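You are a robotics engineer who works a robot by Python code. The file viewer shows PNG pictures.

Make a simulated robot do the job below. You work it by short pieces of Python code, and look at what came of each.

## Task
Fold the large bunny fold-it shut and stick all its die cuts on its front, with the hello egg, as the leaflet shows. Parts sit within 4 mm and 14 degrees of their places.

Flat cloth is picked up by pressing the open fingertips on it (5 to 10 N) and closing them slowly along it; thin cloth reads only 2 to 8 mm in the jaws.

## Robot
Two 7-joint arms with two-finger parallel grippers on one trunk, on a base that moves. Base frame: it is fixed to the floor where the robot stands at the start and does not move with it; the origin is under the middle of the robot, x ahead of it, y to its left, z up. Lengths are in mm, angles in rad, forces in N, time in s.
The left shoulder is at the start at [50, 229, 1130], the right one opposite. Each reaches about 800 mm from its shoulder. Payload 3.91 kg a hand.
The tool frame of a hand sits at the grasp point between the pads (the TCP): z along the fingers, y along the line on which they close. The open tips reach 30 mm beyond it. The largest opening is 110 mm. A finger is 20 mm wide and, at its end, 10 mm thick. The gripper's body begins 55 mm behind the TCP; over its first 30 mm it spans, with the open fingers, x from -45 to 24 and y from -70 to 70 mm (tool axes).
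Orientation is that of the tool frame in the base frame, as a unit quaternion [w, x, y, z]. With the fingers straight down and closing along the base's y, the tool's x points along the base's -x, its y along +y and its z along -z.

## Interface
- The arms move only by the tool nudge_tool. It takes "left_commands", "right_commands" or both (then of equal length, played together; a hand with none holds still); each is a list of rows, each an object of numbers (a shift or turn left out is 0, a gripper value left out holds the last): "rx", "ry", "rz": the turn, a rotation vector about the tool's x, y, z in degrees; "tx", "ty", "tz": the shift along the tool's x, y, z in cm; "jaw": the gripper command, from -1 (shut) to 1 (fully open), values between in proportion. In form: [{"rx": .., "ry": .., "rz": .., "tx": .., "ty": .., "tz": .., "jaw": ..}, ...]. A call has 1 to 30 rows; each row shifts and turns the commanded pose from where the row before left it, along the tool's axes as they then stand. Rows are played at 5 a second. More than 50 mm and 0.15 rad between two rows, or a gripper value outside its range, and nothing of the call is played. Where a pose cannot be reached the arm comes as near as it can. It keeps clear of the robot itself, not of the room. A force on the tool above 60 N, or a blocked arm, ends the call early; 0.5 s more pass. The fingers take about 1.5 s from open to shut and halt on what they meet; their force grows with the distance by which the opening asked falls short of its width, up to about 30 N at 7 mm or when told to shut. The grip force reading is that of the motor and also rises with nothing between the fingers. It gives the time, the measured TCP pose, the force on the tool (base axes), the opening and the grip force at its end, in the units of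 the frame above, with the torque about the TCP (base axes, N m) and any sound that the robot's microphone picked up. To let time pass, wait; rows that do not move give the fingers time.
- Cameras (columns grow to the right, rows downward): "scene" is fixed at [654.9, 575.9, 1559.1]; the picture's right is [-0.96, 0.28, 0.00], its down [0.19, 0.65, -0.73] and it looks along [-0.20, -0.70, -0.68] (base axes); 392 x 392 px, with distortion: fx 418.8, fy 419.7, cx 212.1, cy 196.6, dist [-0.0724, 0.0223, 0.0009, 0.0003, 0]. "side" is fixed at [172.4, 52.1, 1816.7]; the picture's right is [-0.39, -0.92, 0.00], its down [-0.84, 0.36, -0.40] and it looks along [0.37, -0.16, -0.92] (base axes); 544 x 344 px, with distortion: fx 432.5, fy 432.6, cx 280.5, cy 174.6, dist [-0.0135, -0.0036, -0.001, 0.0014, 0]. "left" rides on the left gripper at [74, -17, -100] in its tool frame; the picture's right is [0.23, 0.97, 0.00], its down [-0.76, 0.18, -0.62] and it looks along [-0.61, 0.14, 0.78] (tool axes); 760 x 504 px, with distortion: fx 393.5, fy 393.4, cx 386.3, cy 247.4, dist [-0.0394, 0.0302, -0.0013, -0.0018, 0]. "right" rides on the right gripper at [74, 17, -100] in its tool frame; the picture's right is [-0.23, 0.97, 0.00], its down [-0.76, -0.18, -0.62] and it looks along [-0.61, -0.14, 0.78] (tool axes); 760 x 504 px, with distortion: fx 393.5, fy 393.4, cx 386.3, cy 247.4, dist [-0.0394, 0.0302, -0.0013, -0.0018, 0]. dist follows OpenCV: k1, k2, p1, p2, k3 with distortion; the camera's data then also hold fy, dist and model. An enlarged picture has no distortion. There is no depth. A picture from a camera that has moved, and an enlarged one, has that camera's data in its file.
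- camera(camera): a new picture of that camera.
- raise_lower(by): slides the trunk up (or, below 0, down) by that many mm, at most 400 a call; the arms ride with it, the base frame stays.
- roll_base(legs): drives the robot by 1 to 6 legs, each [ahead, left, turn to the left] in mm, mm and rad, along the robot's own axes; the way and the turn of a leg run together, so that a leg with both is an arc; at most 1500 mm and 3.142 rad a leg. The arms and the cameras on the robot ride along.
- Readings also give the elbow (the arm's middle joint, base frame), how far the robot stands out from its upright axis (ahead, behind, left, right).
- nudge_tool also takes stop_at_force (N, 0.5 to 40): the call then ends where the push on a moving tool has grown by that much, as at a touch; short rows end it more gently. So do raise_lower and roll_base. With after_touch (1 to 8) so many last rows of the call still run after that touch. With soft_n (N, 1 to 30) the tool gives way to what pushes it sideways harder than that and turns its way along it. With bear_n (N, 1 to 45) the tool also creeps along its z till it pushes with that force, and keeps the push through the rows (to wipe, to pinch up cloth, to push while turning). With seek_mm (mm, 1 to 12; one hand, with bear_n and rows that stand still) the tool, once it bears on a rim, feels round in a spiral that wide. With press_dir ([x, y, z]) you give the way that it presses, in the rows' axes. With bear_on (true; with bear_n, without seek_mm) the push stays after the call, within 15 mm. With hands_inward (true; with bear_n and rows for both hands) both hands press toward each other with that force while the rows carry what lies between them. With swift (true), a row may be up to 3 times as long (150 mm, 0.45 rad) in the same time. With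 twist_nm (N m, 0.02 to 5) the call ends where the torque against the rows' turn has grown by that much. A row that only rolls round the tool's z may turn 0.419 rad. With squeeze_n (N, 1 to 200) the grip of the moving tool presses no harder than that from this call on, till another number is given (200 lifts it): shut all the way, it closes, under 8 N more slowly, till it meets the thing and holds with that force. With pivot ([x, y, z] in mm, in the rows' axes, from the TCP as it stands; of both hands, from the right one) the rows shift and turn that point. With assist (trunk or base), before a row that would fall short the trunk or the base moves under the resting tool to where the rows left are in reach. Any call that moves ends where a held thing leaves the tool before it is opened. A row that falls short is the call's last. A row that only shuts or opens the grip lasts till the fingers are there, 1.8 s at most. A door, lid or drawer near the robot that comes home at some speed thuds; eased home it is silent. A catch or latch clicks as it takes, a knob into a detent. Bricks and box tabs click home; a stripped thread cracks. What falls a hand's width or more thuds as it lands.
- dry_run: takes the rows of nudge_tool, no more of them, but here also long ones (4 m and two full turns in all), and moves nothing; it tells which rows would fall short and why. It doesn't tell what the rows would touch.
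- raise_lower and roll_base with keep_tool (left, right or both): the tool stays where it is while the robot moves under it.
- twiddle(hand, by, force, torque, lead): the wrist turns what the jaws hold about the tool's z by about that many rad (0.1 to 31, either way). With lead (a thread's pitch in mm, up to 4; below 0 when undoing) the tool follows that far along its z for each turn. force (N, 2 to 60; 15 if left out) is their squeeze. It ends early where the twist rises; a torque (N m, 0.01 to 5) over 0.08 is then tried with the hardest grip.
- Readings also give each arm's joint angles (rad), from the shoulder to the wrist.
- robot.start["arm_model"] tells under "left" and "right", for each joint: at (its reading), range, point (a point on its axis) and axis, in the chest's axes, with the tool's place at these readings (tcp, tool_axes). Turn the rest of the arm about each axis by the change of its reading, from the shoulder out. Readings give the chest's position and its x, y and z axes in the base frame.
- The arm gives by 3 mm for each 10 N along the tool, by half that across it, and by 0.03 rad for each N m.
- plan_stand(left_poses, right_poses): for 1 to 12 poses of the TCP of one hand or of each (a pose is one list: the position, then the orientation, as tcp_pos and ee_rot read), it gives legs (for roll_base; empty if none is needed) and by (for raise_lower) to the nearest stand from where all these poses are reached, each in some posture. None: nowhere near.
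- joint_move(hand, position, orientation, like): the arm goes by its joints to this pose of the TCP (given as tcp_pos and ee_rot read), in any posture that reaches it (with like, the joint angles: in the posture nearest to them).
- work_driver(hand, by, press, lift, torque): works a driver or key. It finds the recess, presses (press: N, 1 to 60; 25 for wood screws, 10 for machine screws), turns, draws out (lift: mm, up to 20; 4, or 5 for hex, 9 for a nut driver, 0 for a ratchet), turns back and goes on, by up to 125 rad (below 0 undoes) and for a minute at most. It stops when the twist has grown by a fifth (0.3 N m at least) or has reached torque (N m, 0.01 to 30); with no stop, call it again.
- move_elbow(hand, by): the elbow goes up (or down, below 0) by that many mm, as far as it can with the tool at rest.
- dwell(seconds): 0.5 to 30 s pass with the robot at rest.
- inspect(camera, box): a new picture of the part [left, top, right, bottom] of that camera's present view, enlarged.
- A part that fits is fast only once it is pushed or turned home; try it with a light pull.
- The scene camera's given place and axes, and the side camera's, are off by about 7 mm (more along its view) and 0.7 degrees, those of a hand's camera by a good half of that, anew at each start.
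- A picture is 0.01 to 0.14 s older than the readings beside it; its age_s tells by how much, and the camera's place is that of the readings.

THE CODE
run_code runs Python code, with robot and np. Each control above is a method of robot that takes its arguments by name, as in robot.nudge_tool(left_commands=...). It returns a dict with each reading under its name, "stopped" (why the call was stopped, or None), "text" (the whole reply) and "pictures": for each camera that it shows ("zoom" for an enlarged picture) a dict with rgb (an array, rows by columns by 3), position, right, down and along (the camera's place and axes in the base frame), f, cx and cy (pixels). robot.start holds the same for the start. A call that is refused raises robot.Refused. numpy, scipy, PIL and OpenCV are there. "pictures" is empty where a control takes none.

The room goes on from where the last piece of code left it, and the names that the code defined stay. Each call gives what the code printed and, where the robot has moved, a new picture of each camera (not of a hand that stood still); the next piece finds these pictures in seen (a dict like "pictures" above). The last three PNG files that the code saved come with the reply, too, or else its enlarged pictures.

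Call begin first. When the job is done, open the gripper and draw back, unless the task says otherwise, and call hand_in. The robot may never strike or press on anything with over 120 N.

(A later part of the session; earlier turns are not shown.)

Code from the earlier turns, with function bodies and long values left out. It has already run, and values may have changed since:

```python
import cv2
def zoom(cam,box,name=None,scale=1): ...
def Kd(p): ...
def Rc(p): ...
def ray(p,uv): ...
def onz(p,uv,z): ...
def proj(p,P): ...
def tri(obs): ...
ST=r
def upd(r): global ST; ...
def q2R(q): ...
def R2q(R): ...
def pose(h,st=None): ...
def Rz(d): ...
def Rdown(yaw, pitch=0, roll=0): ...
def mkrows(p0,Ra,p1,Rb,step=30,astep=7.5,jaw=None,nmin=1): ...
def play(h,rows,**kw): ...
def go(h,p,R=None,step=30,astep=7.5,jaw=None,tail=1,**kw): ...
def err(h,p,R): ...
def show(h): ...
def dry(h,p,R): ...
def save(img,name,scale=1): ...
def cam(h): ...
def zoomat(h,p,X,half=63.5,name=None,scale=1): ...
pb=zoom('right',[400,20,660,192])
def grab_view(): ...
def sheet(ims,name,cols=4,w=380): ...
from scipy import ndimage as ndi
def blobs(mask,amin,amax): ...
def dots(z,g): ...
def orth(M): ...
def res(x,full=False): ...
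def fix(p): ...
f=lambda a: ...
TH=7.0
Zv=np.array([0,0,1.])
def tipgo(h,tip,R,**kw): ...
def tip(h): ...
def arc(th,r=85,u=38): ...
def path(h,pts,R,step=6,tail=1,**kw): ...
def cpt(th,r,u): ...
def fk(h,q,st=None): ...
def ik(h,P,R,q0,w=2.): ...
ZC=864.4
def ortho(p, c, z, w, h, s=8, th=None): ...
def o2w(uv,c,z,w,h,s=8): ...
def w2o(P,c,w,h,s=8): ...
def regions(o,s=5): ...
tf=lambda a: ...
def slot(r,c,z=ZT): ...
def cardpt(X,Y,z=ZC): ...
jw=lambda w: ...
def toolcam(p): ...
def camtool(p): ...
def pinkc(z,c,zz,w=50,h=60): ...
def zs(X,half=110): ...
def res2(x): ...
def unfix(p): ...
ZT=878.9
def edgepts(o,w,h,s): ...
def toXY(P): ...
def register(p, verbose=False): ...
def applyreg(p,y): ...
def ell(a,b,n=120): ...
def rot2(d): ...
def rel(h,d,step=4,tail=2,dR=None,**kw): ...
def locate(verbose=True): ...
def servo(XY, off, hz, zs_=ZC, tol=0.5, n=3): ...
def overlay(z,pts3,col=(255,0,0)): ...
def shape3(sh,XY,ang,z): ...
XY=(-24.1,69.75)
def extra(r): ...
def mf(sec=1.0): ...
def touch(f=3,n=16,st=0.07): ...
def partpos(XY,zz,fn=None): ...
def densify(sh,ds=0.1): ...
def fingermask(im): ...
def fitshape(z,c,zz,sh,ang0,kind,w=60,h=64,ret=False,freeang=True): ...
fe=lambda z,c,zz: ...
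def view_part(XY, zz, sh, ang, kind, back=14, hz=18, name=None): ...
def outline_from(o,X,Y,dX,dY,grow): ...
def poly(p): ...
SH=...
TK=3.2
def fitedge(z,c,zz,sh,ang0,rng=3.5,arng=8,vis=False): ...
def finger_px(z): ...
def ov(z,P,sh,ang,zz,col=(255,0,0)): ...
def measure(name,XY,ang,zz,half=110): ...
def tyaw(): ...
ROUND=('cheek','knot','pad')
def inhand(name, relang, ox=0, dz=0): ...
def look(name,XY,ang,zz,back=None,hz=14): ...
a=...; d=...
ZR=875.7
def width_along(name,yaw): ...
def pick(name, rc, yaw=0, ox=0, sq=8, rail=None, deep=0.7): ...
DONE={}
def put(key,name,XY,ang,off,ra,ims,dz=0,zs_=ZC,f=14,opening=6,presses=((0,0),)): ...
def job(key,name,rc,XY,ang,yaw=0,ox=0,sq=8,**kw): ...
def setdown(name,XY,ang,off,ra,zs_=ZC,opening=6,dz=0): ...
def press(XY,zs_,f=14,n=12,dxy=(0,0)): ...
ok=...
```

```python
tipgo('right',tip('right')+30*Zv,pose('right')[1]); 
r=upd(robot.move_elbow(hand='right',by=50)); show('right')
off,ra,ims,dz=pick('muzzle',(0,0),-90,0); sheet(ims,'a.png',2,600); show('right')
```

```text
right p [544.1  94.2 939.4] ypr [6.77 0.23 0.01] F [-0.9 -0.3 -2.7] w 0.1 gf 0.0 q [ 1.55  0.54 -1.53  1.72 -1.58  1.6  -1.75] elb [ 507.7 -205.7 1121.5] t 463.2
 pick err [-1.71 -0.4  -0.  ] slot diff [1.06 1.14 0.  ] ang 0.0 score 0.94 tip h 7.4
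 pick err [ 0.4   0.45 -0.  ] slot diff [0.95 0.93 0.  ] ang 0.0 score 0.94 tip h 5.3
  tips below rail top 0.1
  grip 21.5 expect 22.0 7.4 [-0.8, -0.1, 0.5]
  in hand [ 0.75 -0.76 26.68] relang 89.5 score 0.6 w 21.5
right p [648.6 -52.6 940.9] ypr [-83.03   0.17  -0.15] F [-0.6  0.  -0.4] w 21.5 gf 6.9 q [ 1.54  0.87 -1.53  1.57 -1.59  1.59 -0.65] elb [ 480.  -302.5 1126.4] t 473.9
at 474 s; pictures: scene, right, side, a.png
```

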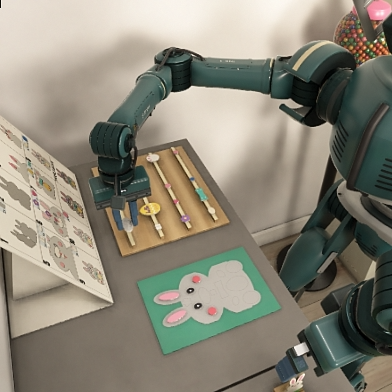

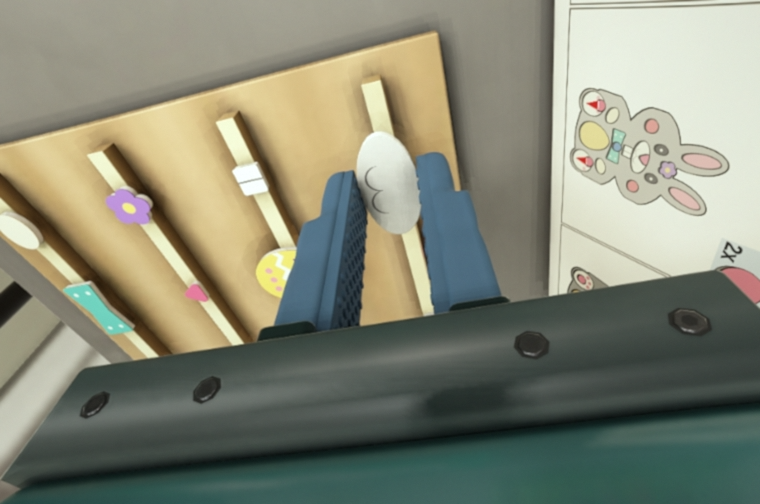

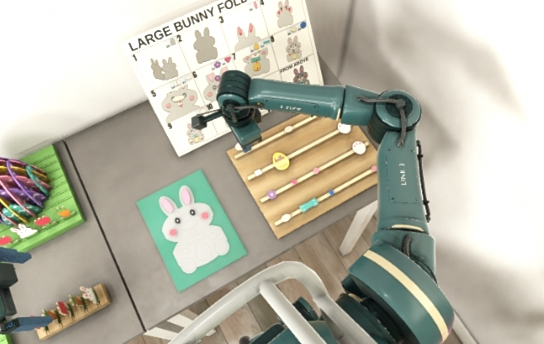

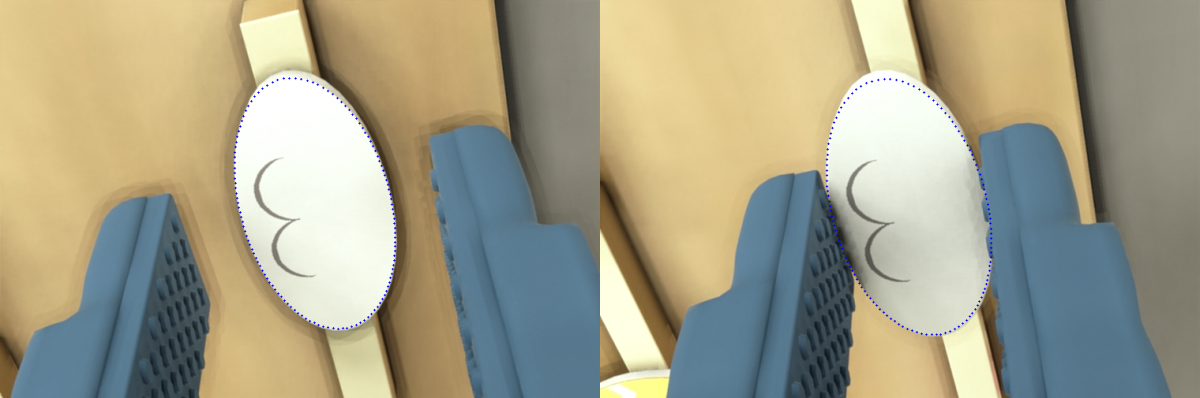

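```python
ims=[]; ok=put('muzzle','muzzle',(0,2.4),0,off,ra,ims,dz,f=16); sheet(ims,'a.png',2,600); show('right')
```

```text
in hand [ 0.75 -0.52 26.68] relang 90.0 score 0.66 w 21.5
 servo err XY [0.84 0.73] h 4.9 reg [ 0.29  0.39 -0.46 -0.08]
 servo err XY [ 0.55 -0.12] h 3.9 reg [ 1.07  1.2   1.48 -0.05]
  touch h 0.2 -0.2 err [ 0.31 -0.4 ]
  muzzle off [ 0.13 -0.37] ang 1.0 score 0.99
 servo err XY [0.68 0.23] h 8.6 reg [-0.47  0.14  0.82 -0.05]
 servo err XY [0.14 0.58] h 4.0 reg [ 0.98 -0.41 -0.16 -0.01]
  press [-0.56, -2.46, 14.78] [-0.6, -1.9, 15.6] h -0.4 []
  muzzle off [-0.   -0.31] ang 1.0 score 1.0
right p [529.2 108.  911.9] ypr [-82.46  -0.26   0.23] F [ 0.  -0.4  0.6] w 0.7 gf 0.0 q [ 1.49  0.5  -1.56  1.74 -1.65  1.56 -0.13] elb [ 510.3 -189.7 1108.8] t 493.4
at 493 s; pictures: scene, right, side, a.png
```

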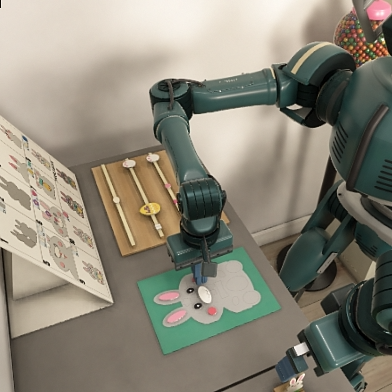

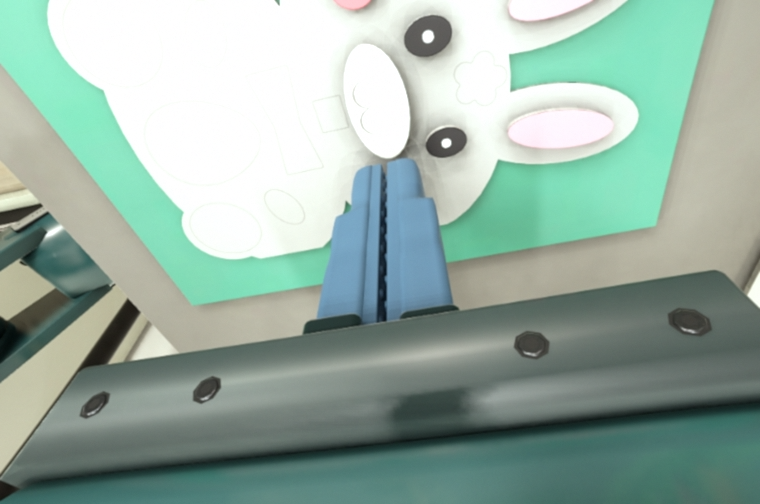

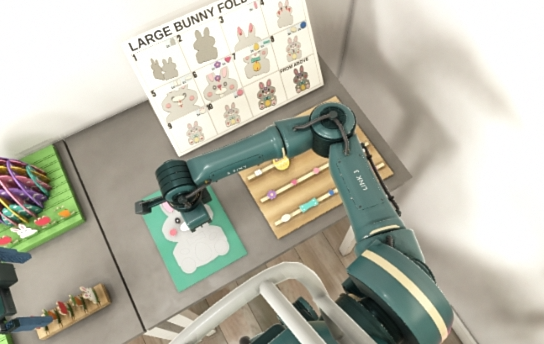

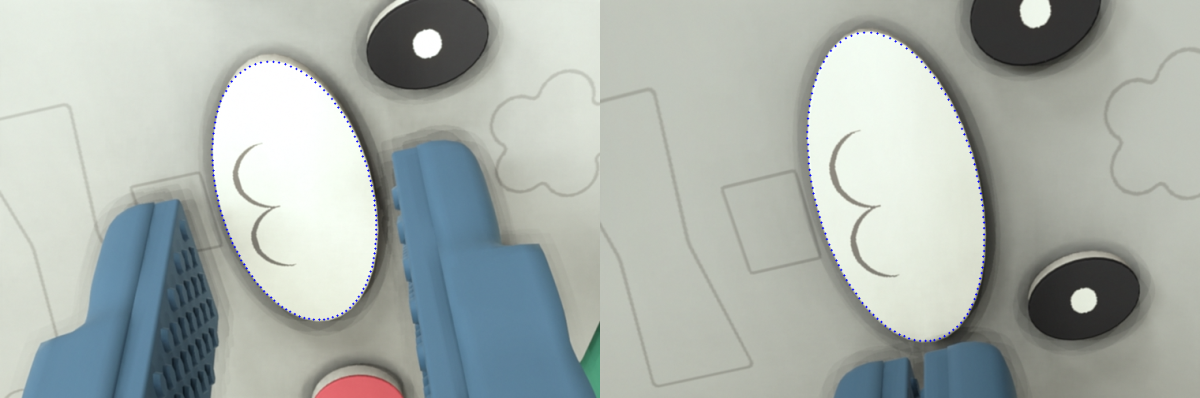

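```python
ok=job('teeth','teeth',(1,0),(0,-16.7),0,ox=-4.3,presses=((0,-4),))
```

```text
== teeth
 pick err [ 0.54  0.63 -0.  ] slot diff [-0.22  0.79  0.  ] ang -1.5 score 0.93 tip h 6.5
 pick err [-0.89  0.19  0.01] slot diff [0.56 0.63 0.  ] ang -1.0 score 0.92 tip h 6.0
 pick err [ 1.   -0.27 -0.  ] slot diff [-0.57 -0.01  0.  ] ang -1.5 score 0.93 tip h 4.6
 pick err [-0.65 -1.06  0.01] slot diff [0.47 0.31 0.  ] ang -1.5 score 0.93 tip h 6.3
  rail at 876.4
  grip 13.3 expect 14.0 8.3 [-0.5, -0.3, -0.4]
  in hand [-3.92  0.31 26.8 ] relang 1.0 score 0.6 w 13.3
  in hand [-3.9   0.56 26.8 ] relang -0.5 score 0.53 w 13.3
 servo err XY [0.72 0.  ] h 6.0 reg [ 0.3   0.15  0.1  -0.08]
 servo err XY [-0.65 -0.85] h 4.3 reg [-0.07  0.9   0.61  0.  ]
 servo err XY [-0.1  -0.03] h 4.2 reg [-0.85 -0.19 -1.09 -0.09]
  touch h -0.1 -0.2 err [-0.62  1.15]
 servo err XY [-0.81  1.59] h 3.3 reg [ 0.24  0.69  0.11 -0.14]
 servo err XY [0.66 0.02] h 4.8 reg [-0.95 -0.35 -0.34 -0.03]
  touch h -0.6 -0.2 err [ 1.06 -0.84]
 servo err XY [ 0.25 -1.23] h 3.4 reg [-0.3   0.36 -0.42 -0.13]
 servo err XY [-0.11  0.15] h 3.7 reg [-0.11 -0.32  0.18 -0.01]
  touch h -0.8 -0.2 err [0.03 0.76]
  teeth off [1.06 0.56] ang -1.0 score 0.99
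 servo err XY [0.29 0.2 ] h 8.2 reg [-0.31  1.02  0.38 -0.13]
 servo err XY [0.75 0.95] h 3.2 reg [-0.63  0.81  0.38  0.02]
  press [-0.88, -2.4, 13.14] [0.2, -2.3, 13.0] h -0.3 []
  teeth off [ 0.69 -0.06] ang 0.5 score 0.84
right p [518.3 131.1 910.9] ypr [ 6.07 -0.24  0.22] F [ 0.5 -0.5 -0.3] w 0.0 gf 15.2 q [ 1.49  0.43 -1.57  1.71 -1.66  1.54 -1.63] elb [ 510.3 -169.6 1114.1] t 535.2
at 535 s; pictures: scene, right, side, teeth.png
```

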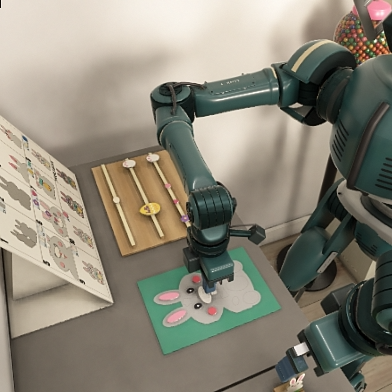

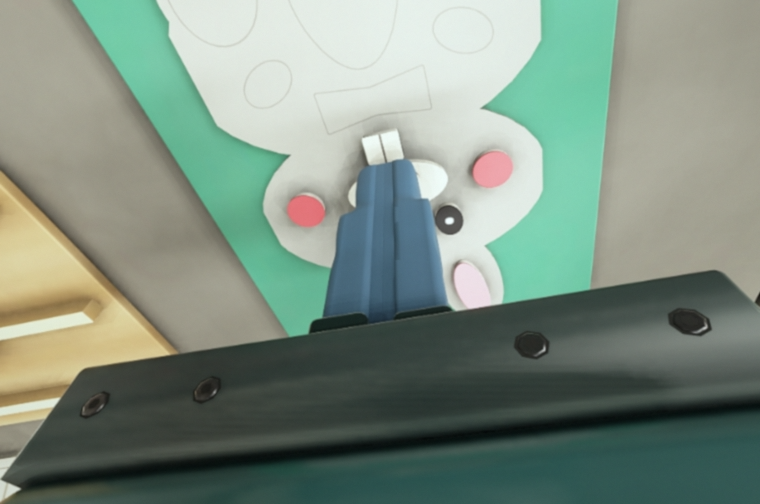

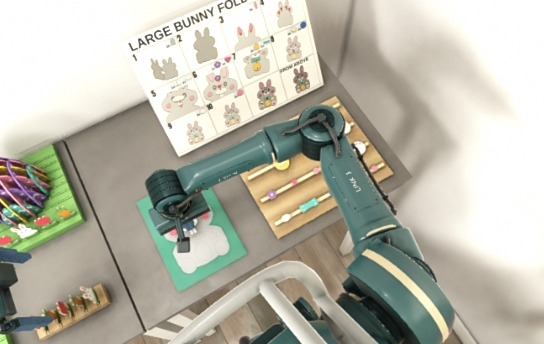

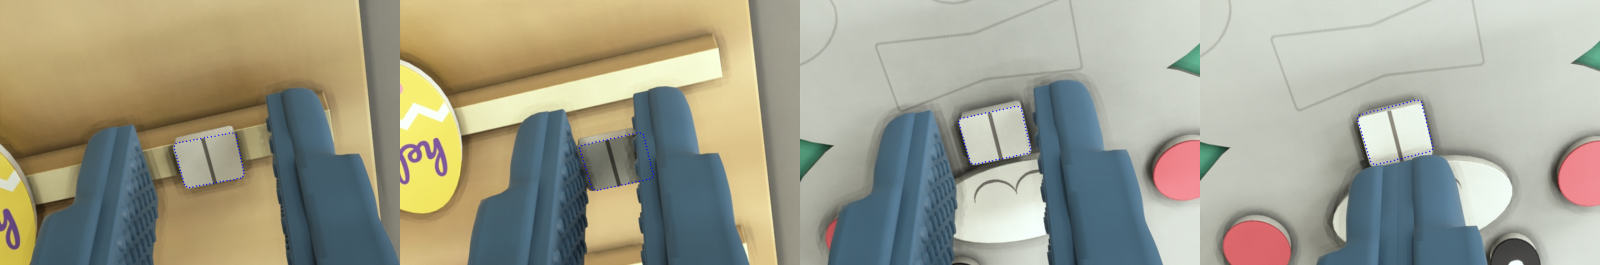

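```python
_inhand0=inhand
def inhand(name,relang,ox=0,dz=0):
    off,ra,im=_inhand0(name,relang,ox,dz)
    w,mid=width_along(name,-relang); ye=-0.55+mid; off[1]=np.clip(off[1],ye-0.25,ye+0.25)
    if name in('eye','foot','teeth','flower','nose') and abs(ra-relang)<5: ra=relang+(ra-relang)*0.3
    return off,ra,im
_look0=look
def look(name,XY,ang,zz): return _look0(name,XY,ang,zz,back=np.abs(SH[name]).max()+9)
ok=job('flower','flower',(2,0),(0,39.6),0,yaw=-90,opening=5)
```

```text
== flower
 pick err [ 0.32 -0.34 -0.  ] slot diff [-0.24 -0.59  0.  ] ang 0.0 score 0.99 tip h 5.2
  tips below rail top 1.3
  grip 19.1 expect 20.2 8.2 [-1.5, 0.3, 0.3]
  in hand [ 0.87 -0.83 25.5 ] relang 89.5 score 0.8 w 19.1
  in hand [ 0.81 -0.89 25.5 ] relang 90.4 score 0.77 w 19.1
 servo err XY [0.83 0.88] h 6.9 reg [ 0.32  1.77  0.75 -0.05]
 servo err XY [ 0.28 -0.08] h 4.0 reg [ 0.1  -0.45 -0.63 -0.14]
  touch h 0.1 -0.2 err [ 0.41 -0.65]
  flower off [ 0.25 -0.81] ang -0.5 score 0.97
 servo err XY [1.34 0.56] h 10.1 reg [ 1.18 -0.11 -1.12  0.01]
 servo err XY [-0.82 -0.75] h 3.8 reg [ 0.48 -0.39 -0.33 -0.09]
  press [-0.89, -2.48, 13.32] [-0.8, -3.0, 14.9] h 0.5 []
  flower off [ 0.31 -0.94] ang 0.5 score 0.98
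right p [568.3 115.5 910. ] ypr [-82.62   0.08   0.09] F [-0.1 -0.3 -0.6] w 0.4 gf 24.0 q [ 1.46  0.46 -1.52  1.57 -1.67  1.57 -0.25] elb [ 510.1 -179.6 1100.4] t 565.2
at 565 s; pictures: scene, right, side, flower.png
```

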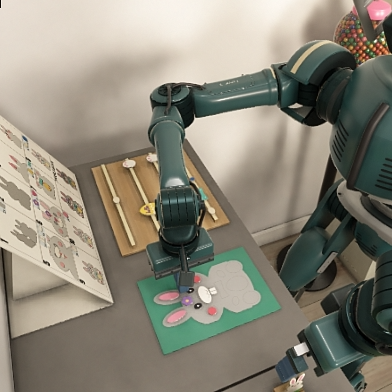

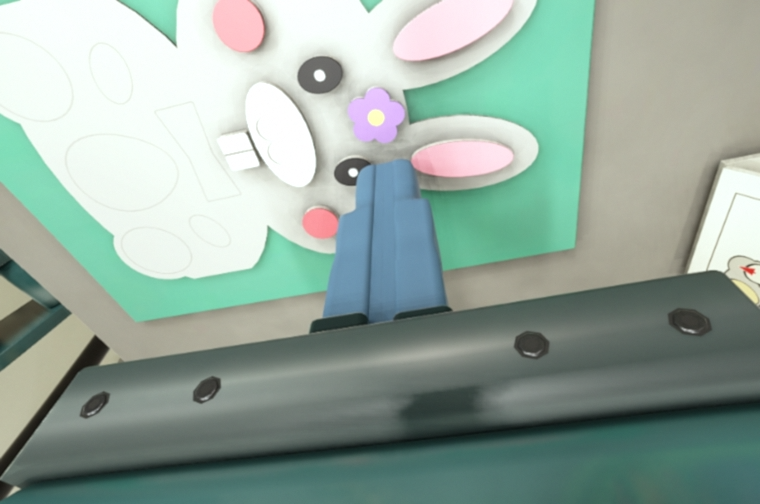

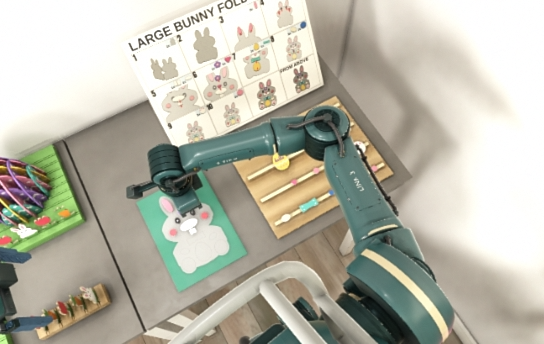

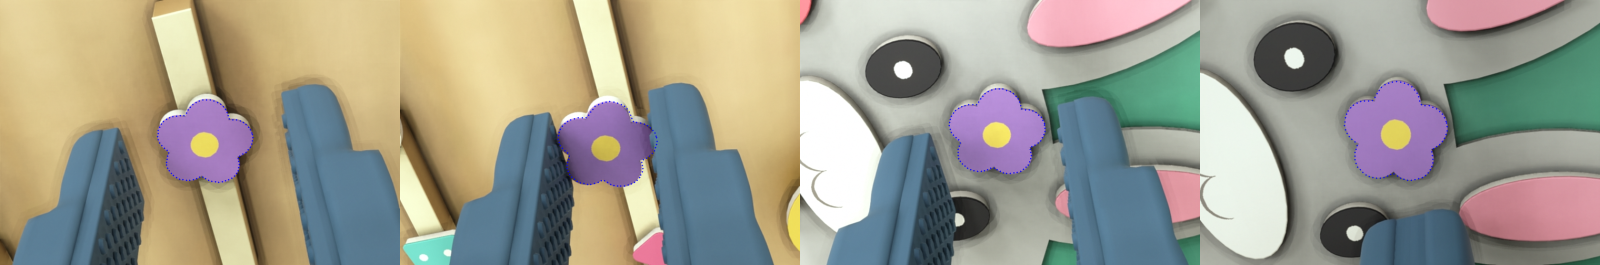

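```python
off,ra,ims,dz=pick('nose',(2,1),-90,0,deep=0.5); sheet(ims,'a.png',2,700); show('right')
```

```text
pick err [ 1.27 -0.43  0.  ] slot diff [0.28 0.86 0.  ] ang -0.5 score 0.73 tip h 7.8
 pick err [-1.25 -0.21 -0.  ] slot diff [-0.9   0.21  0.  ] ang -1.0 score 0.73 tip h 5.8
 pick err [ 2.04 -0.12  0.  ] slot diff [0.39 0.43 0.  ] ang -1.5 score 0.73 tip h 4.9
 pick err [-0.88 -0.69 -0.  ] slot diff [1.22 0.92 0.  ] ang -1.5 score 0.74 tip h 5.6
  tips below rail top -0.2
  tips below rail top -0.1
  grip 10.8 expect 11.2 8.0 [-0.4, 0.2, -0.2]
  in hand [-1.87 -2.57 26.89] relang 91.0 score 0.65 w 10.8
right p [ 523.4 -128.9  942.5] ypr [-83.19   0.08   0.09] F [ 0.2 -0.1 -0.1] w 10.8 gf 8.3 q [ 1.5   1.29 -1.48  2.16 -1.58  1.59 -0.49] elb [ 396.4 -399.5 1123.7] t 578.6
at 579 s; pictures: scene, right, side, a.png
```

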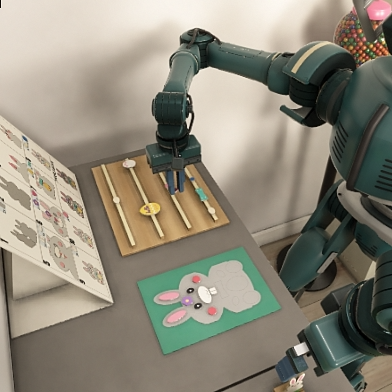

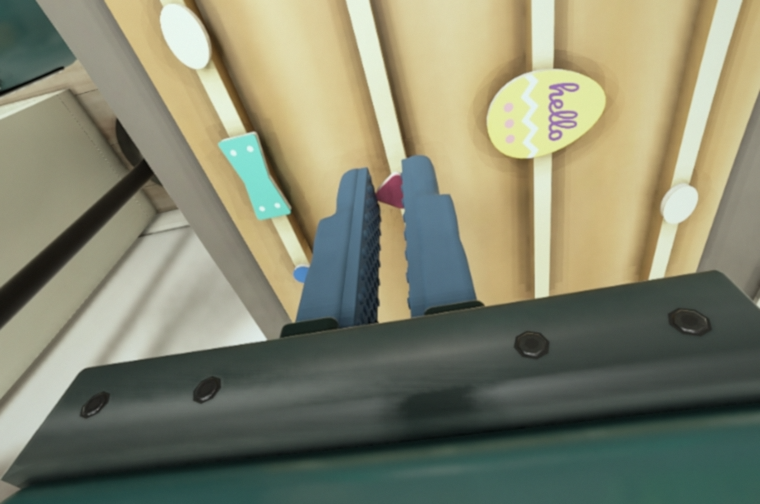

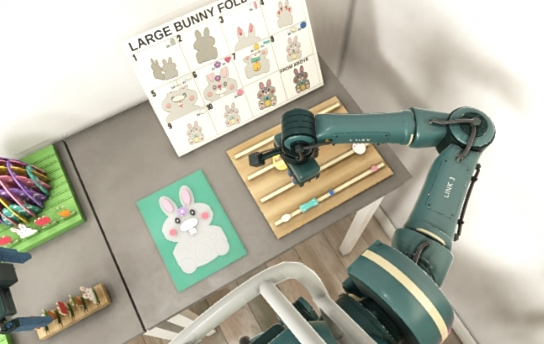

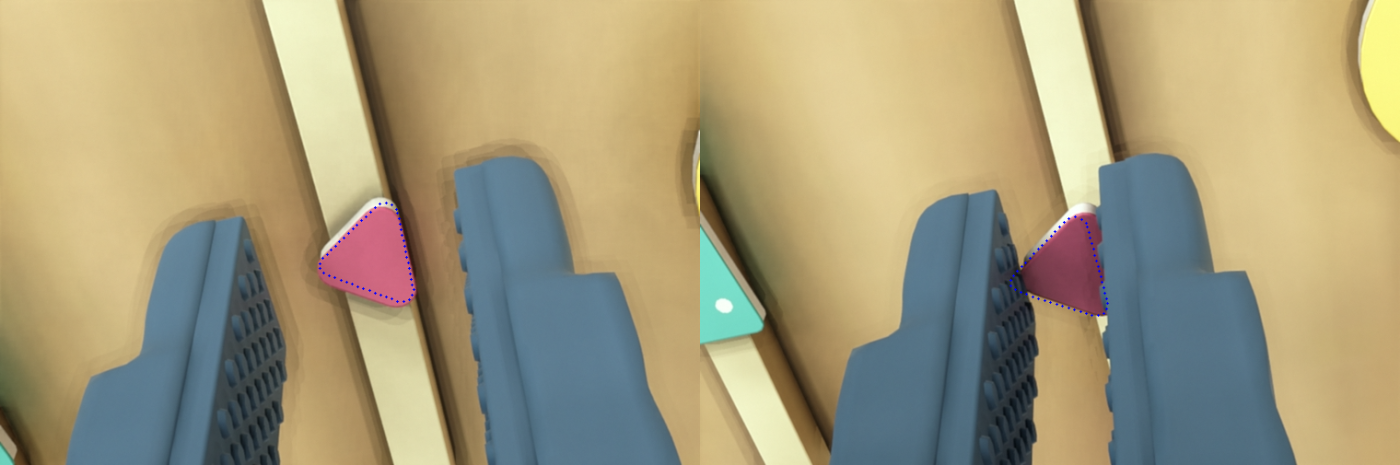

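```python
o=ortho(fix(pb),slot(2,1,ZT),ZT,30,30,16); im=cv2.GaussianBlur(o,(0,0),2).astype(float)+1
m=((im[...,0]-im[...,1])/(im[...,0]+im[...,1])>0.13)&(im[...,2]>im[...,1]-5)
cs,_=cv2.findContours(m.astype(np.uint8),cv2.RETR_EXTERNAL,cv2.CHAIN_APPROX_NONE); c=max(cs,key=len)[:,0].astype(float)
c=ndi.gaussian_filter1d(c,4,axis=0,mode='wrap'); P=np.c_[c[:,0],-c[:,1]]/16; P-=(P.max(0)+P.min(0))/2; print(P.max(0))
SH['nose']=P[::4]
off,ra,im0=inhand('nose',90,-1,0); ims=[im0]
ok=put('nose','nose',(0,5.6),0,off,ra,ims,0,zs_=ZC+TK,opening=6); sheet(ims,'a.png',3,520); show('right')
```

```text
[7.24 5.97]
  in hand [-1.63 -0.95 26.8 ] relang 91.5 score 0.59 w 10.8
  in hand [-1.75 -0.88 26.8 ] relang 91.0 score 0.58 w 10.8
 servo err XY [1.36 0.47] h 7.4 reg [-0.46  0.27  0.68 -0.09]
 servo err XY [-0.41  0.14] h 3.1 reg [ 0.72 -0.18 -0.08 -0.05]
  touch h -0.1 0.2 err [-0.8  -0.72]
  nose off [-1.31 -0.56] ang 1.5 score 0.98
 servo err XY [-1.63 -0.43] h 10.3 reg [-0.58  0.29  0.03 -0.18]
 servo err XY [ 0.04 -0.13] h 3.8 reg [ 0.07  1.08 -0.99  0.06]
  press [-0.38, -2.37, 13.09] [0.0, -1.1, 13.8] h 0.2 []
  nose off [-1.44 -0.44] ang 2.0 score 0.95
right p [532.  115.2 913.9] ypr [-83.27   0.43  -0.38] F [ 0.2 -0.2 -0.1] w 0.0 gf 7.8 q [ 1.46  0.48 -1.5   1.71 -1.66  1.6  -0.13] elb [ 509.5 -186.9 1094.4] t 596.5
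at 597 s; pictures: scene, right, side, a.png
```

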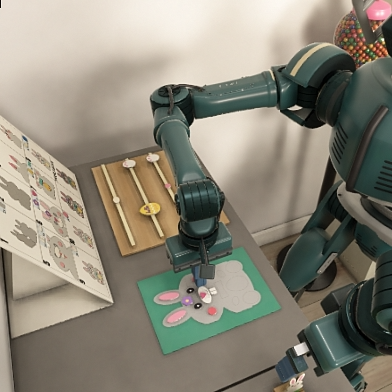

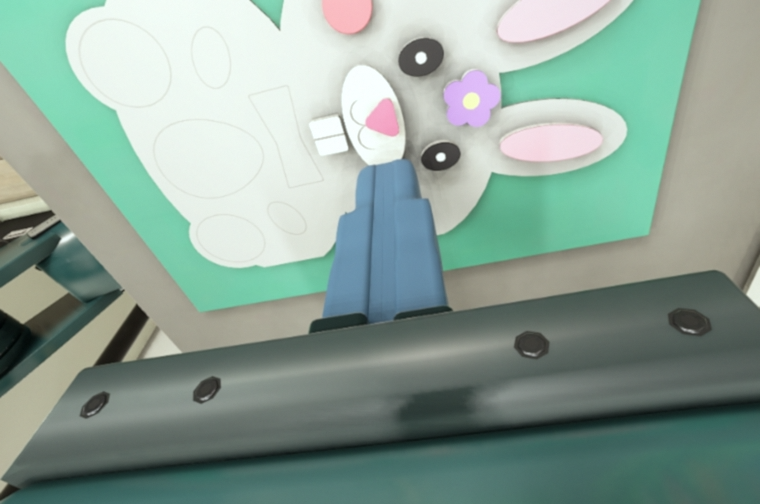

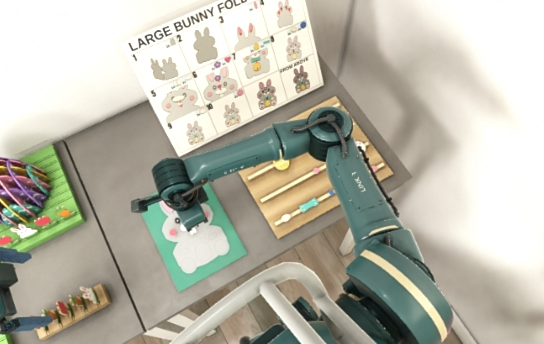

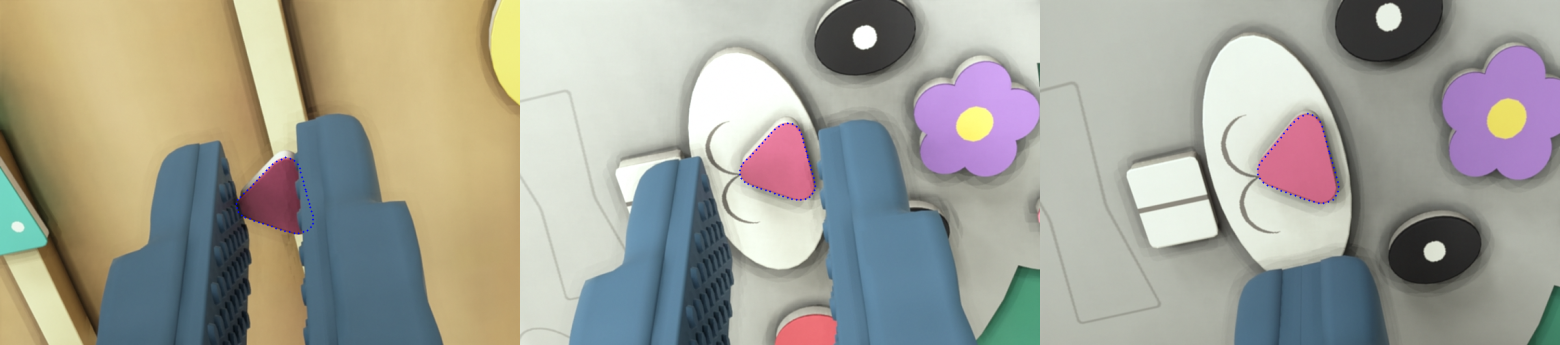

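```python
ok=job('egg','egg',(1,1),(0,-69.05),0,ox=-1.5,f=18)
if ok: ok=job('bow','bow',(3,1),(0,-33.9),0,f=16)
```

```text
== egg
 pick err [-2.6  -0.2   0.01] slot diff [0.75 1.1  0.  ] ang 0.0 score 0.98 tip h 7.4
 pick err [-0.65 -0.64  0.  ] slot diff [ 1.44 -0.39  0.  ] ang 0.0 score 0.87 tip h 7.2
 pick err [ 0.56 -0.29 -0.  ] slot diff [-0.63 -1.53  0.  ] ang 0.0 score 0.96 tip h 5.5
  rail at 876.5
  grip 35.7 expect 36.8 8.1 [0.0, 0.1, 0.2]
  in hand [-0.38 -0.59 26.8 ] relang 0.0 score 0.88 w 35.7
  in hand [-0.38 -0.45 26.8 ] relang -1.0 score 0.88 w 35.7
 servo err XY [ 0.32 -0.08] h 8.7 reg [-0.27  0.44  0.54 -0.07]
 servo err XY [-0.52 -0.61] h 2.8 reg [-1.21  0.71 -0.14 -0.06]
 servo err XY [0.01 0.34] h 4.9 reg [-0.64  0.6  -0.18 -0.04]
  touch h 0.2 -0.1 err [0.09 0.42]
  egg off [-0.12  0.31] ang 0.0 score 1.0
 servo err XY [0.78 0.73] h 10.5 reg [-1.07  0.58 -0.73 -0.12]
 servo err XY [-0.16 -1.33] h 3.5 reg [ 0.32 -0.83  0.58 -0.14]
  press [-0.93, -4.18, 16.73] [-0.8, -1.6, 19.7] h 0.4 []
  egg off [0.   0.31] ang -1.0 score 0.88
right p [488.7 128.8 912.2] ypr [ 7.11 -0.34 -0.14] F [ 0.4 -1.2 -0.2] w 0.1 gf 0.9 q [ 1.46  0.43 -1.52  1.81 -1.67  1.6  -1.55] elb [ 509.  -170.5 1096.1] t 631.8
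== bow
 pick err [-2.24  0.01  0.01] slot diff [0.8 0.1 0. ] ang 0.0 score 0.98 tip h 7.9
 pick err [-1.88  0.37  0.01] slot diff [1.77 0.47 0.  ] ang 0.0 score 0.93 tip h 6.7
 pick err [ 1.71 -0.76 -0.01] slot diff [ 0.19 -0.54  0.  ] ang 0.0 score 0.99 tip h 4.0
 pick err [ 0.09 -0.16 -0.  ] slot diff [ 0.23 -0.34  0.  ] ang 0.0 score 0.99 tip h 6.7
  rail at 874.4
  grip 41.6 expect 42.4 7.4 [-0.8, -2.0, -0.1]
  in hand [ 0.76 -0.02 26.8 ] relang 0.0 score 0.85 w 41.6
  in hand [ 0.7  -0.14 26.8 ] relang 0.0 score 0.81 w 41.6
 servo err XY [-0.84 -0.04] h 7.5 reg [ 0.07  1.1  -0.51 -0.04]
 servo err XY [0.18 0.31] h 4.2 reg [-0.36  0.53  1.48 -0.06]
  touch h -0.3 -0.2 err [ 1.3 -0.2]
 servo err XY [ 1.69 -1.43] h 4.2 reg [-0.58 -0.26 -1.09 -0.15]
 servo err XY [0.25 0.14] h 4.5 reg [ 0.    1.1   1.02 -0.15]
  touch h 0.5 -0.2 err [-1.55  1.05]
 servo err XY [-1.67  1.67] h 3.1 reg [ 0.58  0.27 -0.14 -0.08]
 servo err XY [ 0.71 -0.74] h 4.6 reg [-0.99  0.48 -0.6  -0.04]
 servo err XY [-0.9   0.06] h 4.5 reg [ 0.04  0.75  0.5  -0.19]
  touch h -0.6 -0.2 err [0.02 0.41]
  bow off [0.19 0.31] ang 0.0 score 0.99
 servo err XY [1.33 1.29] h 10.0 reg [-0.85  0.45  0.79  0.01]
 servo err XY [-0.91 -0.35] h 3.0 reg [-0.24  0.17  0.43 -0.03]
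  press [-2.14, -2.08, 15.42] [-0.8, -2.5, 17.2] h 0.7 []
  bow off [0.44 0.37] ang 0.0 score 0.98
right p [521.2 129.2 911.4] ypr [6.88 0.11 0.01] F [ 0.5 -0.3 -0.3] w 0.3 gf 0.0 q [ 1.42  0.42 -1.46  1.7  -1.7   1.64 -1.67] elb [ 508.  -168.6 1087.1] t 674.4
at 674 s; pictures: scene, right, side, egg.png, bow.png
```

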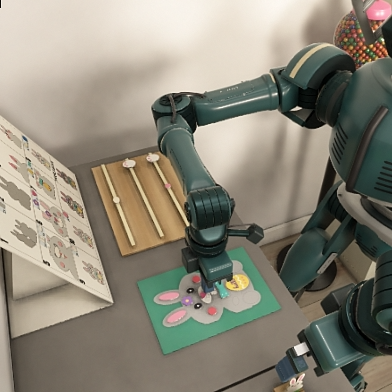

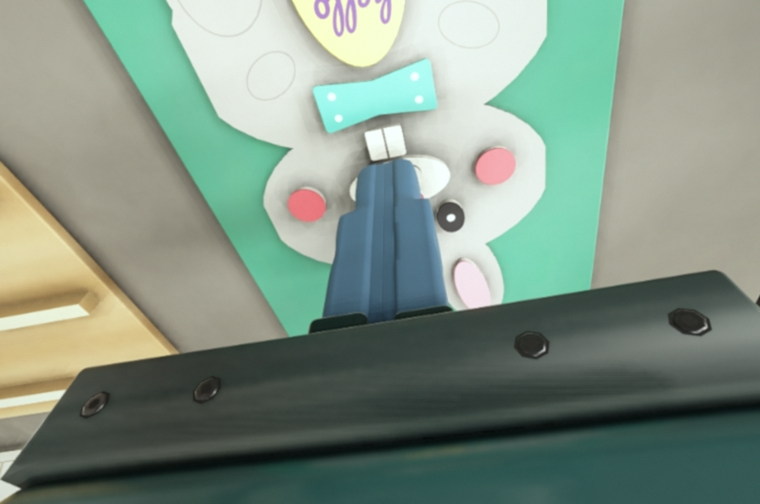

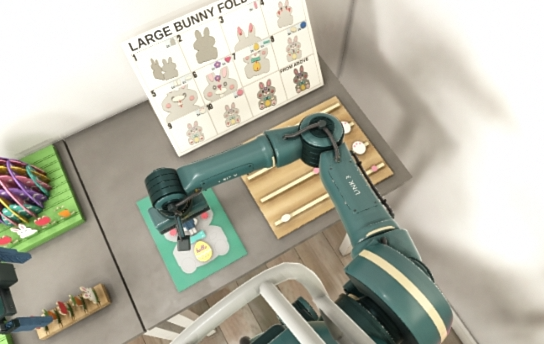

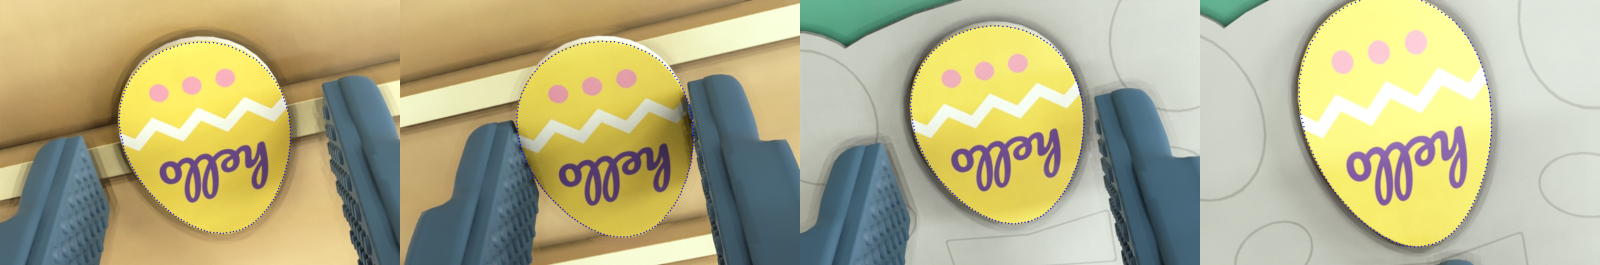

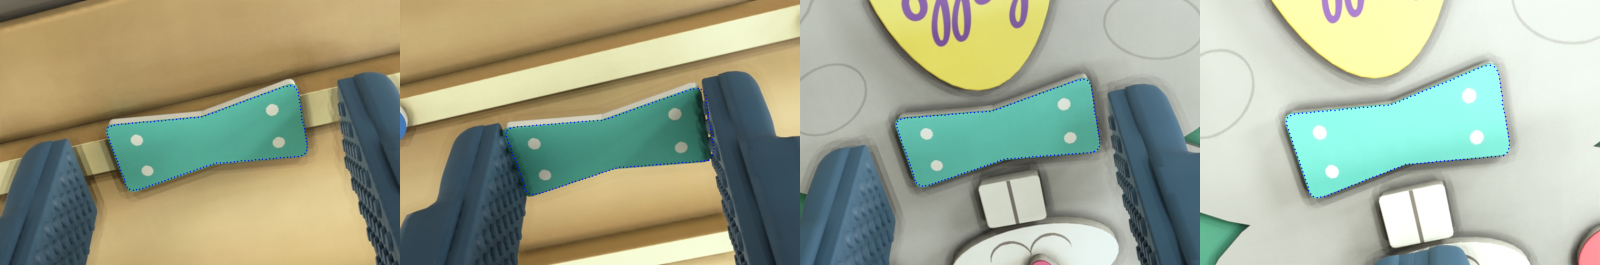

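```python
from matplotlib.path import Path as MPath
```

```text
Traceback (most recent call last):
  File "code60", line 2, in <module>
    from matplotlib.path import Path as MPath
ModuleNotFoundError: No module named 'matplotlib'
at 674 s; pictures: none, as the robot has not moved
```

```python
def clearance(name,XY,ang,yaw,ox,others,opening=5,thick=11):
    w,mid=width_along(name,yaw); ps=ang+yaw; ex=np.array([np.sin(np.radians(ps)),-np.cos(np.radians(ps))]); ey=-np.array([np.cos(np.radians(ps)),np.sin(np.radians(ps))])
    c=np.array(XY)-ox*ex-mid*ey; best=(99,None)
    for k,(n,xy,a) in others.items():
        P=densify(SH[n],0.3)@rot2(a).T+np.array(xy)-c; x_=P@ex; y_=np.abs(P@ey)
        dx=np.abs(x_)-10; dy=np.maximum(w/2-0.5-y_,y_-(w/2-0.5+thick+opening/2)); d=np.where((dx>0)&(dy>0),np.hypot(dx,dy),np.maximum(dx,dy)).min()
        if d<best[0]: best=(round(float(d),1),k)
    return best
oth={k:(v[0],np.array(v[1])+v[4],v[2]+v[5]) for k,v in DONE.items()}
for ox in (3,4,5,6): print('paw',ox,clearance('paw',(35.15,-48.9),25,-90,ox,oth),clearance('paw',(-35.15,-48.9),-25,-90,-ox,oth))
oth['pawR']=('paw',(35.15,-48.9),25); oth['pawL']=('paw',(-35.15,-48.9),-25)
for yaw in (40,45,50,55,60,65,70):
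    print('foot',yaw,[(ox,clearance('foot',(40.15,-80.05),-12,yaw-180,ox,oth),clearance('foot',(-40.15,-80.05),12,-yaw,ox,oth)) for ox in (0,2)])
```

```text
paw 3 (-1.0, 'bow') (-0.4, 'bow')
paw 4 (-0.2, 'bow') (0.3, 'bow')
paw 5 (0.5, 'bow') (1.2, 'bow')
paw 6 (1.4, 'bow') (2.1, 'bow')
foot 40 [(0, (-2.8, 'egg'), (-3.1, 'egg')), (2, (-1.3, 'egg'), (-4.4, 'egg'))]
foot 45 [(0, (-1.3, 'egg'), (-1.4, 'egg')), (2, (0.5, 'egg'), (-3.0, 'egg'))]
foot 50 [(0, (1.0, 'egg'), (0.9, 'egg')), (2, (3.0, 'egg'), (-1.1, 'egg'))]
foot 55 [(0, (3.4, 'egg'), (3.2, 'egg')), (2, (5.4, 'egg'), (1.2, 'egg'))]
foot 60 [(0, (5.6, 'egg'), (5.3, 'egg')), (2, (7.6, 'egg'), (3.3, 'egg'))]
foot 65 [(0, (4.3, 'pawR'), (4.3, 'pawL')), (2, (6.3, 'pawR'), (2.3, 'pawL'))]
foot 70 [(0, (2.1, 'pawR'), (2.1, 'pawL')), (2, (4.1, 'pawR'), (0.1, 'pawL'))]
at 674 s; pictures: none, as the robot has not moved
```

```python
o_={k:v for k,v in oth.items() if not k.startswith('paw')}
for dyaw in (0,6,10,15):
    print(dyaw,[(ox,clearance('paw',(35.4,-48.9),25,-90-dyaw,ox,o_,4)[0],clearance('paw',(-35.4,-48.9),-25,-90+dyaw,-ox,o_,4)[0]) for ox in (3,4,5,6)])
```

```text
0 [(3, -0.6, 0.0), (4, 0.1, 0.8), (5, 1.0, 1.7), (6, 1.9, 2.5)]
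6 [(3, 0.8, 1.5), (4, 1.7, 2.4), (5, 2.7, 3.4), (6, 3.6, 4.3)]
10 [(3, 2.0, 2.6), (4, 2.9, 3.6), (5, 3.9, 4.6), (6, 4.9, 5.5)]
15 [(3, 3.5, 4.2), (4, 4.5, 5.2), (5, 5.5, 6.2), (6, 6.5, 7.2)]
at 674 s; pictures: none, as the robot has not moved
```

```python
def job2(key,name,rc,XY,ang,yaw,ox,opening,**kw):
    print('==',key); off,ra,ims,dz=pick(name,rc,yaw,ox,deep=0.6); ok=False
    globals().update(LAST=(off,ra,dz))
    if off is not None:
        oth={k:(v[0],np.array(v[1])+v[4],v[2]+v[5]) for k,v in DONE.items()}
        cl=clearance(name,XY,ang,-ra,off[0],oth,opening); print('  clearance',cl)
        if cl[0]>1.8: ok=put(key,name,XY,ang,off,ra,ims,dz,opening=opening,**kw)
    sheet(ims,key+'.png',4,400); show('right'); return ok
ok=job2('pawL','paw',(0,2),(-35.3,-48.9),-25,-82,-4.5,4.5)
```

```text
== pawL
 pick err [-1.16  0.68 -0.  ] slot diff [0.12 0.08 0.  ] ang -2.0 score 0.92 tip h 6.9
 pick err [1.25 0.15 0.  ] slot diff [ 1.75 -0.85  0.  ] ang 0.5 score 0.93 tip h 5.9
 pick err [ 0.39 -0.46  0.  ] slot diff [ 0.89 -0.14  0.  ] ang 0.5 score 0.93 tip h 5.4
  tips below rail top -0.1
  tips below rail top 1.8
  grip 14.1 expect 15.2 7.3 [-0.2, -0.1, -0.2]
  in hand [-4.64 -0.59 24.97] relang 82.0 score 0.6 w 14.1
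  clearance (3.4, 'bow')
  in hand [-4.64 -0.5  24.97] relang 82.5 score 0.58 w 14.1
 servo err XY [ 0.71 -1.27] h 5.1 reg [-0.12 -0.79 -0.47 -0.15]
 servo err XY [-0.29 -0.99] h 4.1 reg [-0.45 -0.91  0.91 -0.12]
 servo err XY [0.44 0.77] h 4.1 reg [ 0.1  -1.22 -1.15 -0.14]
  touch h 0.5 -0.1 err [ 0.4 -1.2]
 servo err XY [-0.16 -1.48] h 3.2 reg [ 1.6  -0.37 -0.22  0.  ]
 servo err XY [ 0.04 -0.55] h 3.5 reg [ 0.77 -0.44  0.94 -0.09]
  touch h 0.5 -0.2 err [0.53 0.86]
  paw off [0.12 0.51] ang -2.0 score 0.98
 servo err XY [-2.75  3.39] h 10.9 reg [-1.13  0.48 -0.71 -0.07]
 servo err XY [-0.48  0.05] h 2.3 reg [ 0.14  0.03 -0.09 -0.01]
  press [-0.78, -2.06, 13.25] [-0.8, -2.1, 14.4] h 0.1 []
  paw off [0.06 0.62] ang 0.0 score 0.98
right p [470.  140.5 911.8] ypr [-100.39   -0.32    0.03] F [ 0.3  0.9 -0.4] w 0.0 gf 18.1 q [ 1.38  0.38 -1.43  1.83 -1.72  1.68  0.37] elb [ 504.9 -154.7 1072. ] t 712.5
at 713 s; pictures: scene, right, side, pawL.png
```

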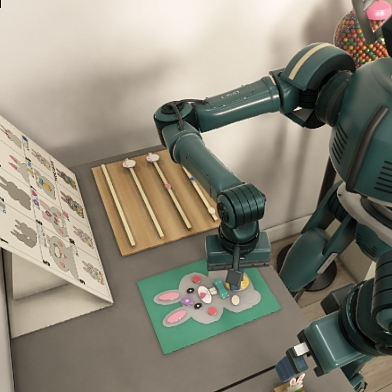

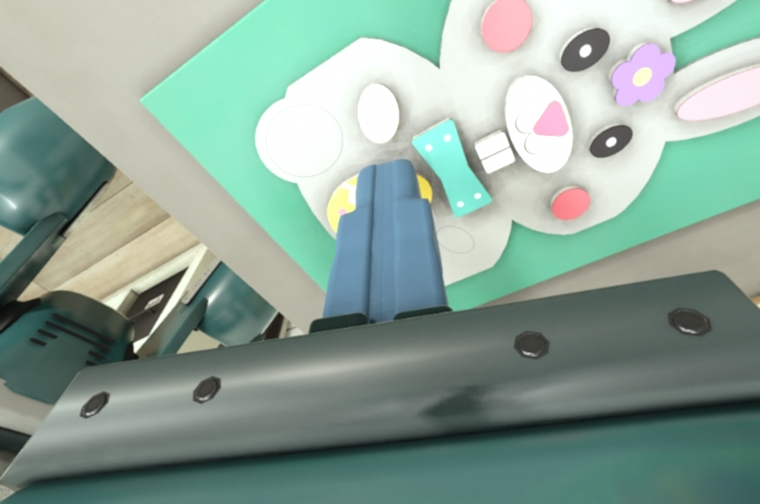

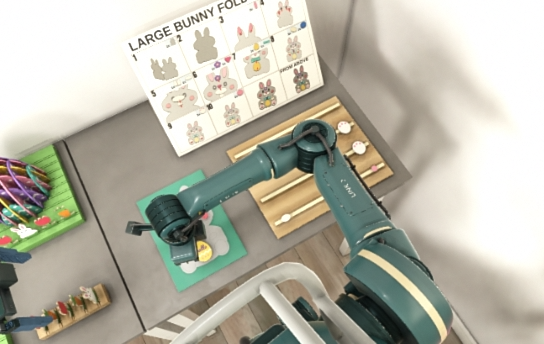

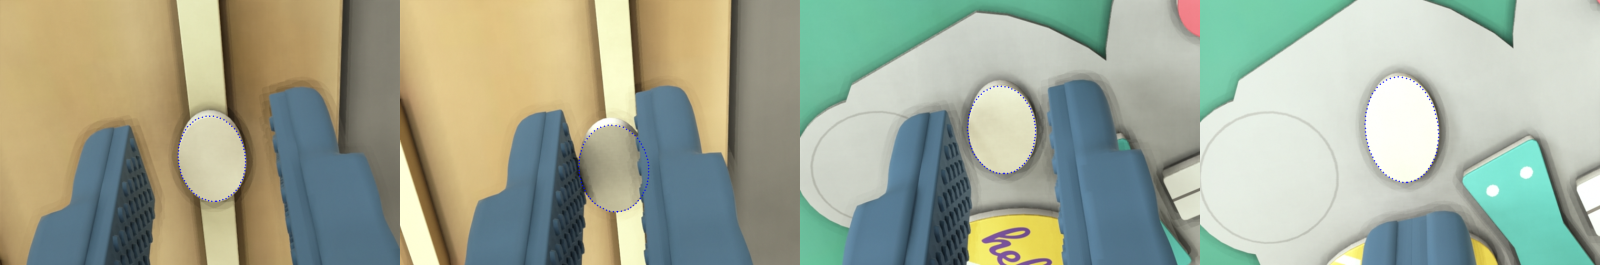

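```python
tipgo('right',tip('right')+30*Zv,pose('right')[1]); r=upd(robot.move_elbow(hand='right',by=50))
ok=job2('pawR','paw',(3,0),(35.3,-48.9),25,-98,4.5,4.5)
if ok: ok=job('knot','knot',(3,2),(0.15,-33.7),0,zs_=ZC+TK)
```

```text
== pawR
 pick err [0.02 1.4  0.  ] slot diff [-0.43 -0.62  0.  ] ang 0.5 score 0.92 tip h 7.9
 pick err [ 0.35 -0.47  0.  ] slot diff [ 1.42 -0.83  0.  ] ang 0.0 score 0.94 tip h 5.3
  tips below rail top 1.0
  grip 14.0 expect 15.2 7.8 [-2.8, 0.2, 0.2]
  in hand [ 3.75 -0.66 25.84] relang 97.0 score 0.6 w 14.0
  clearance (1.6, 'bow')
right p [453.3 -81.1 941.6] ypr [-90.97   0.49  -0.  ] F [ 1.4  0.5 -0.4] w 14.0 gf 7.8 q [ 1.5   1.19 -1.53  2.38 -1.61  1.56 -0.03] elb [ 419.  -380.6 1129.8] t 724.4
at 724 s; pictures: scene, right, side, pawR.png
```

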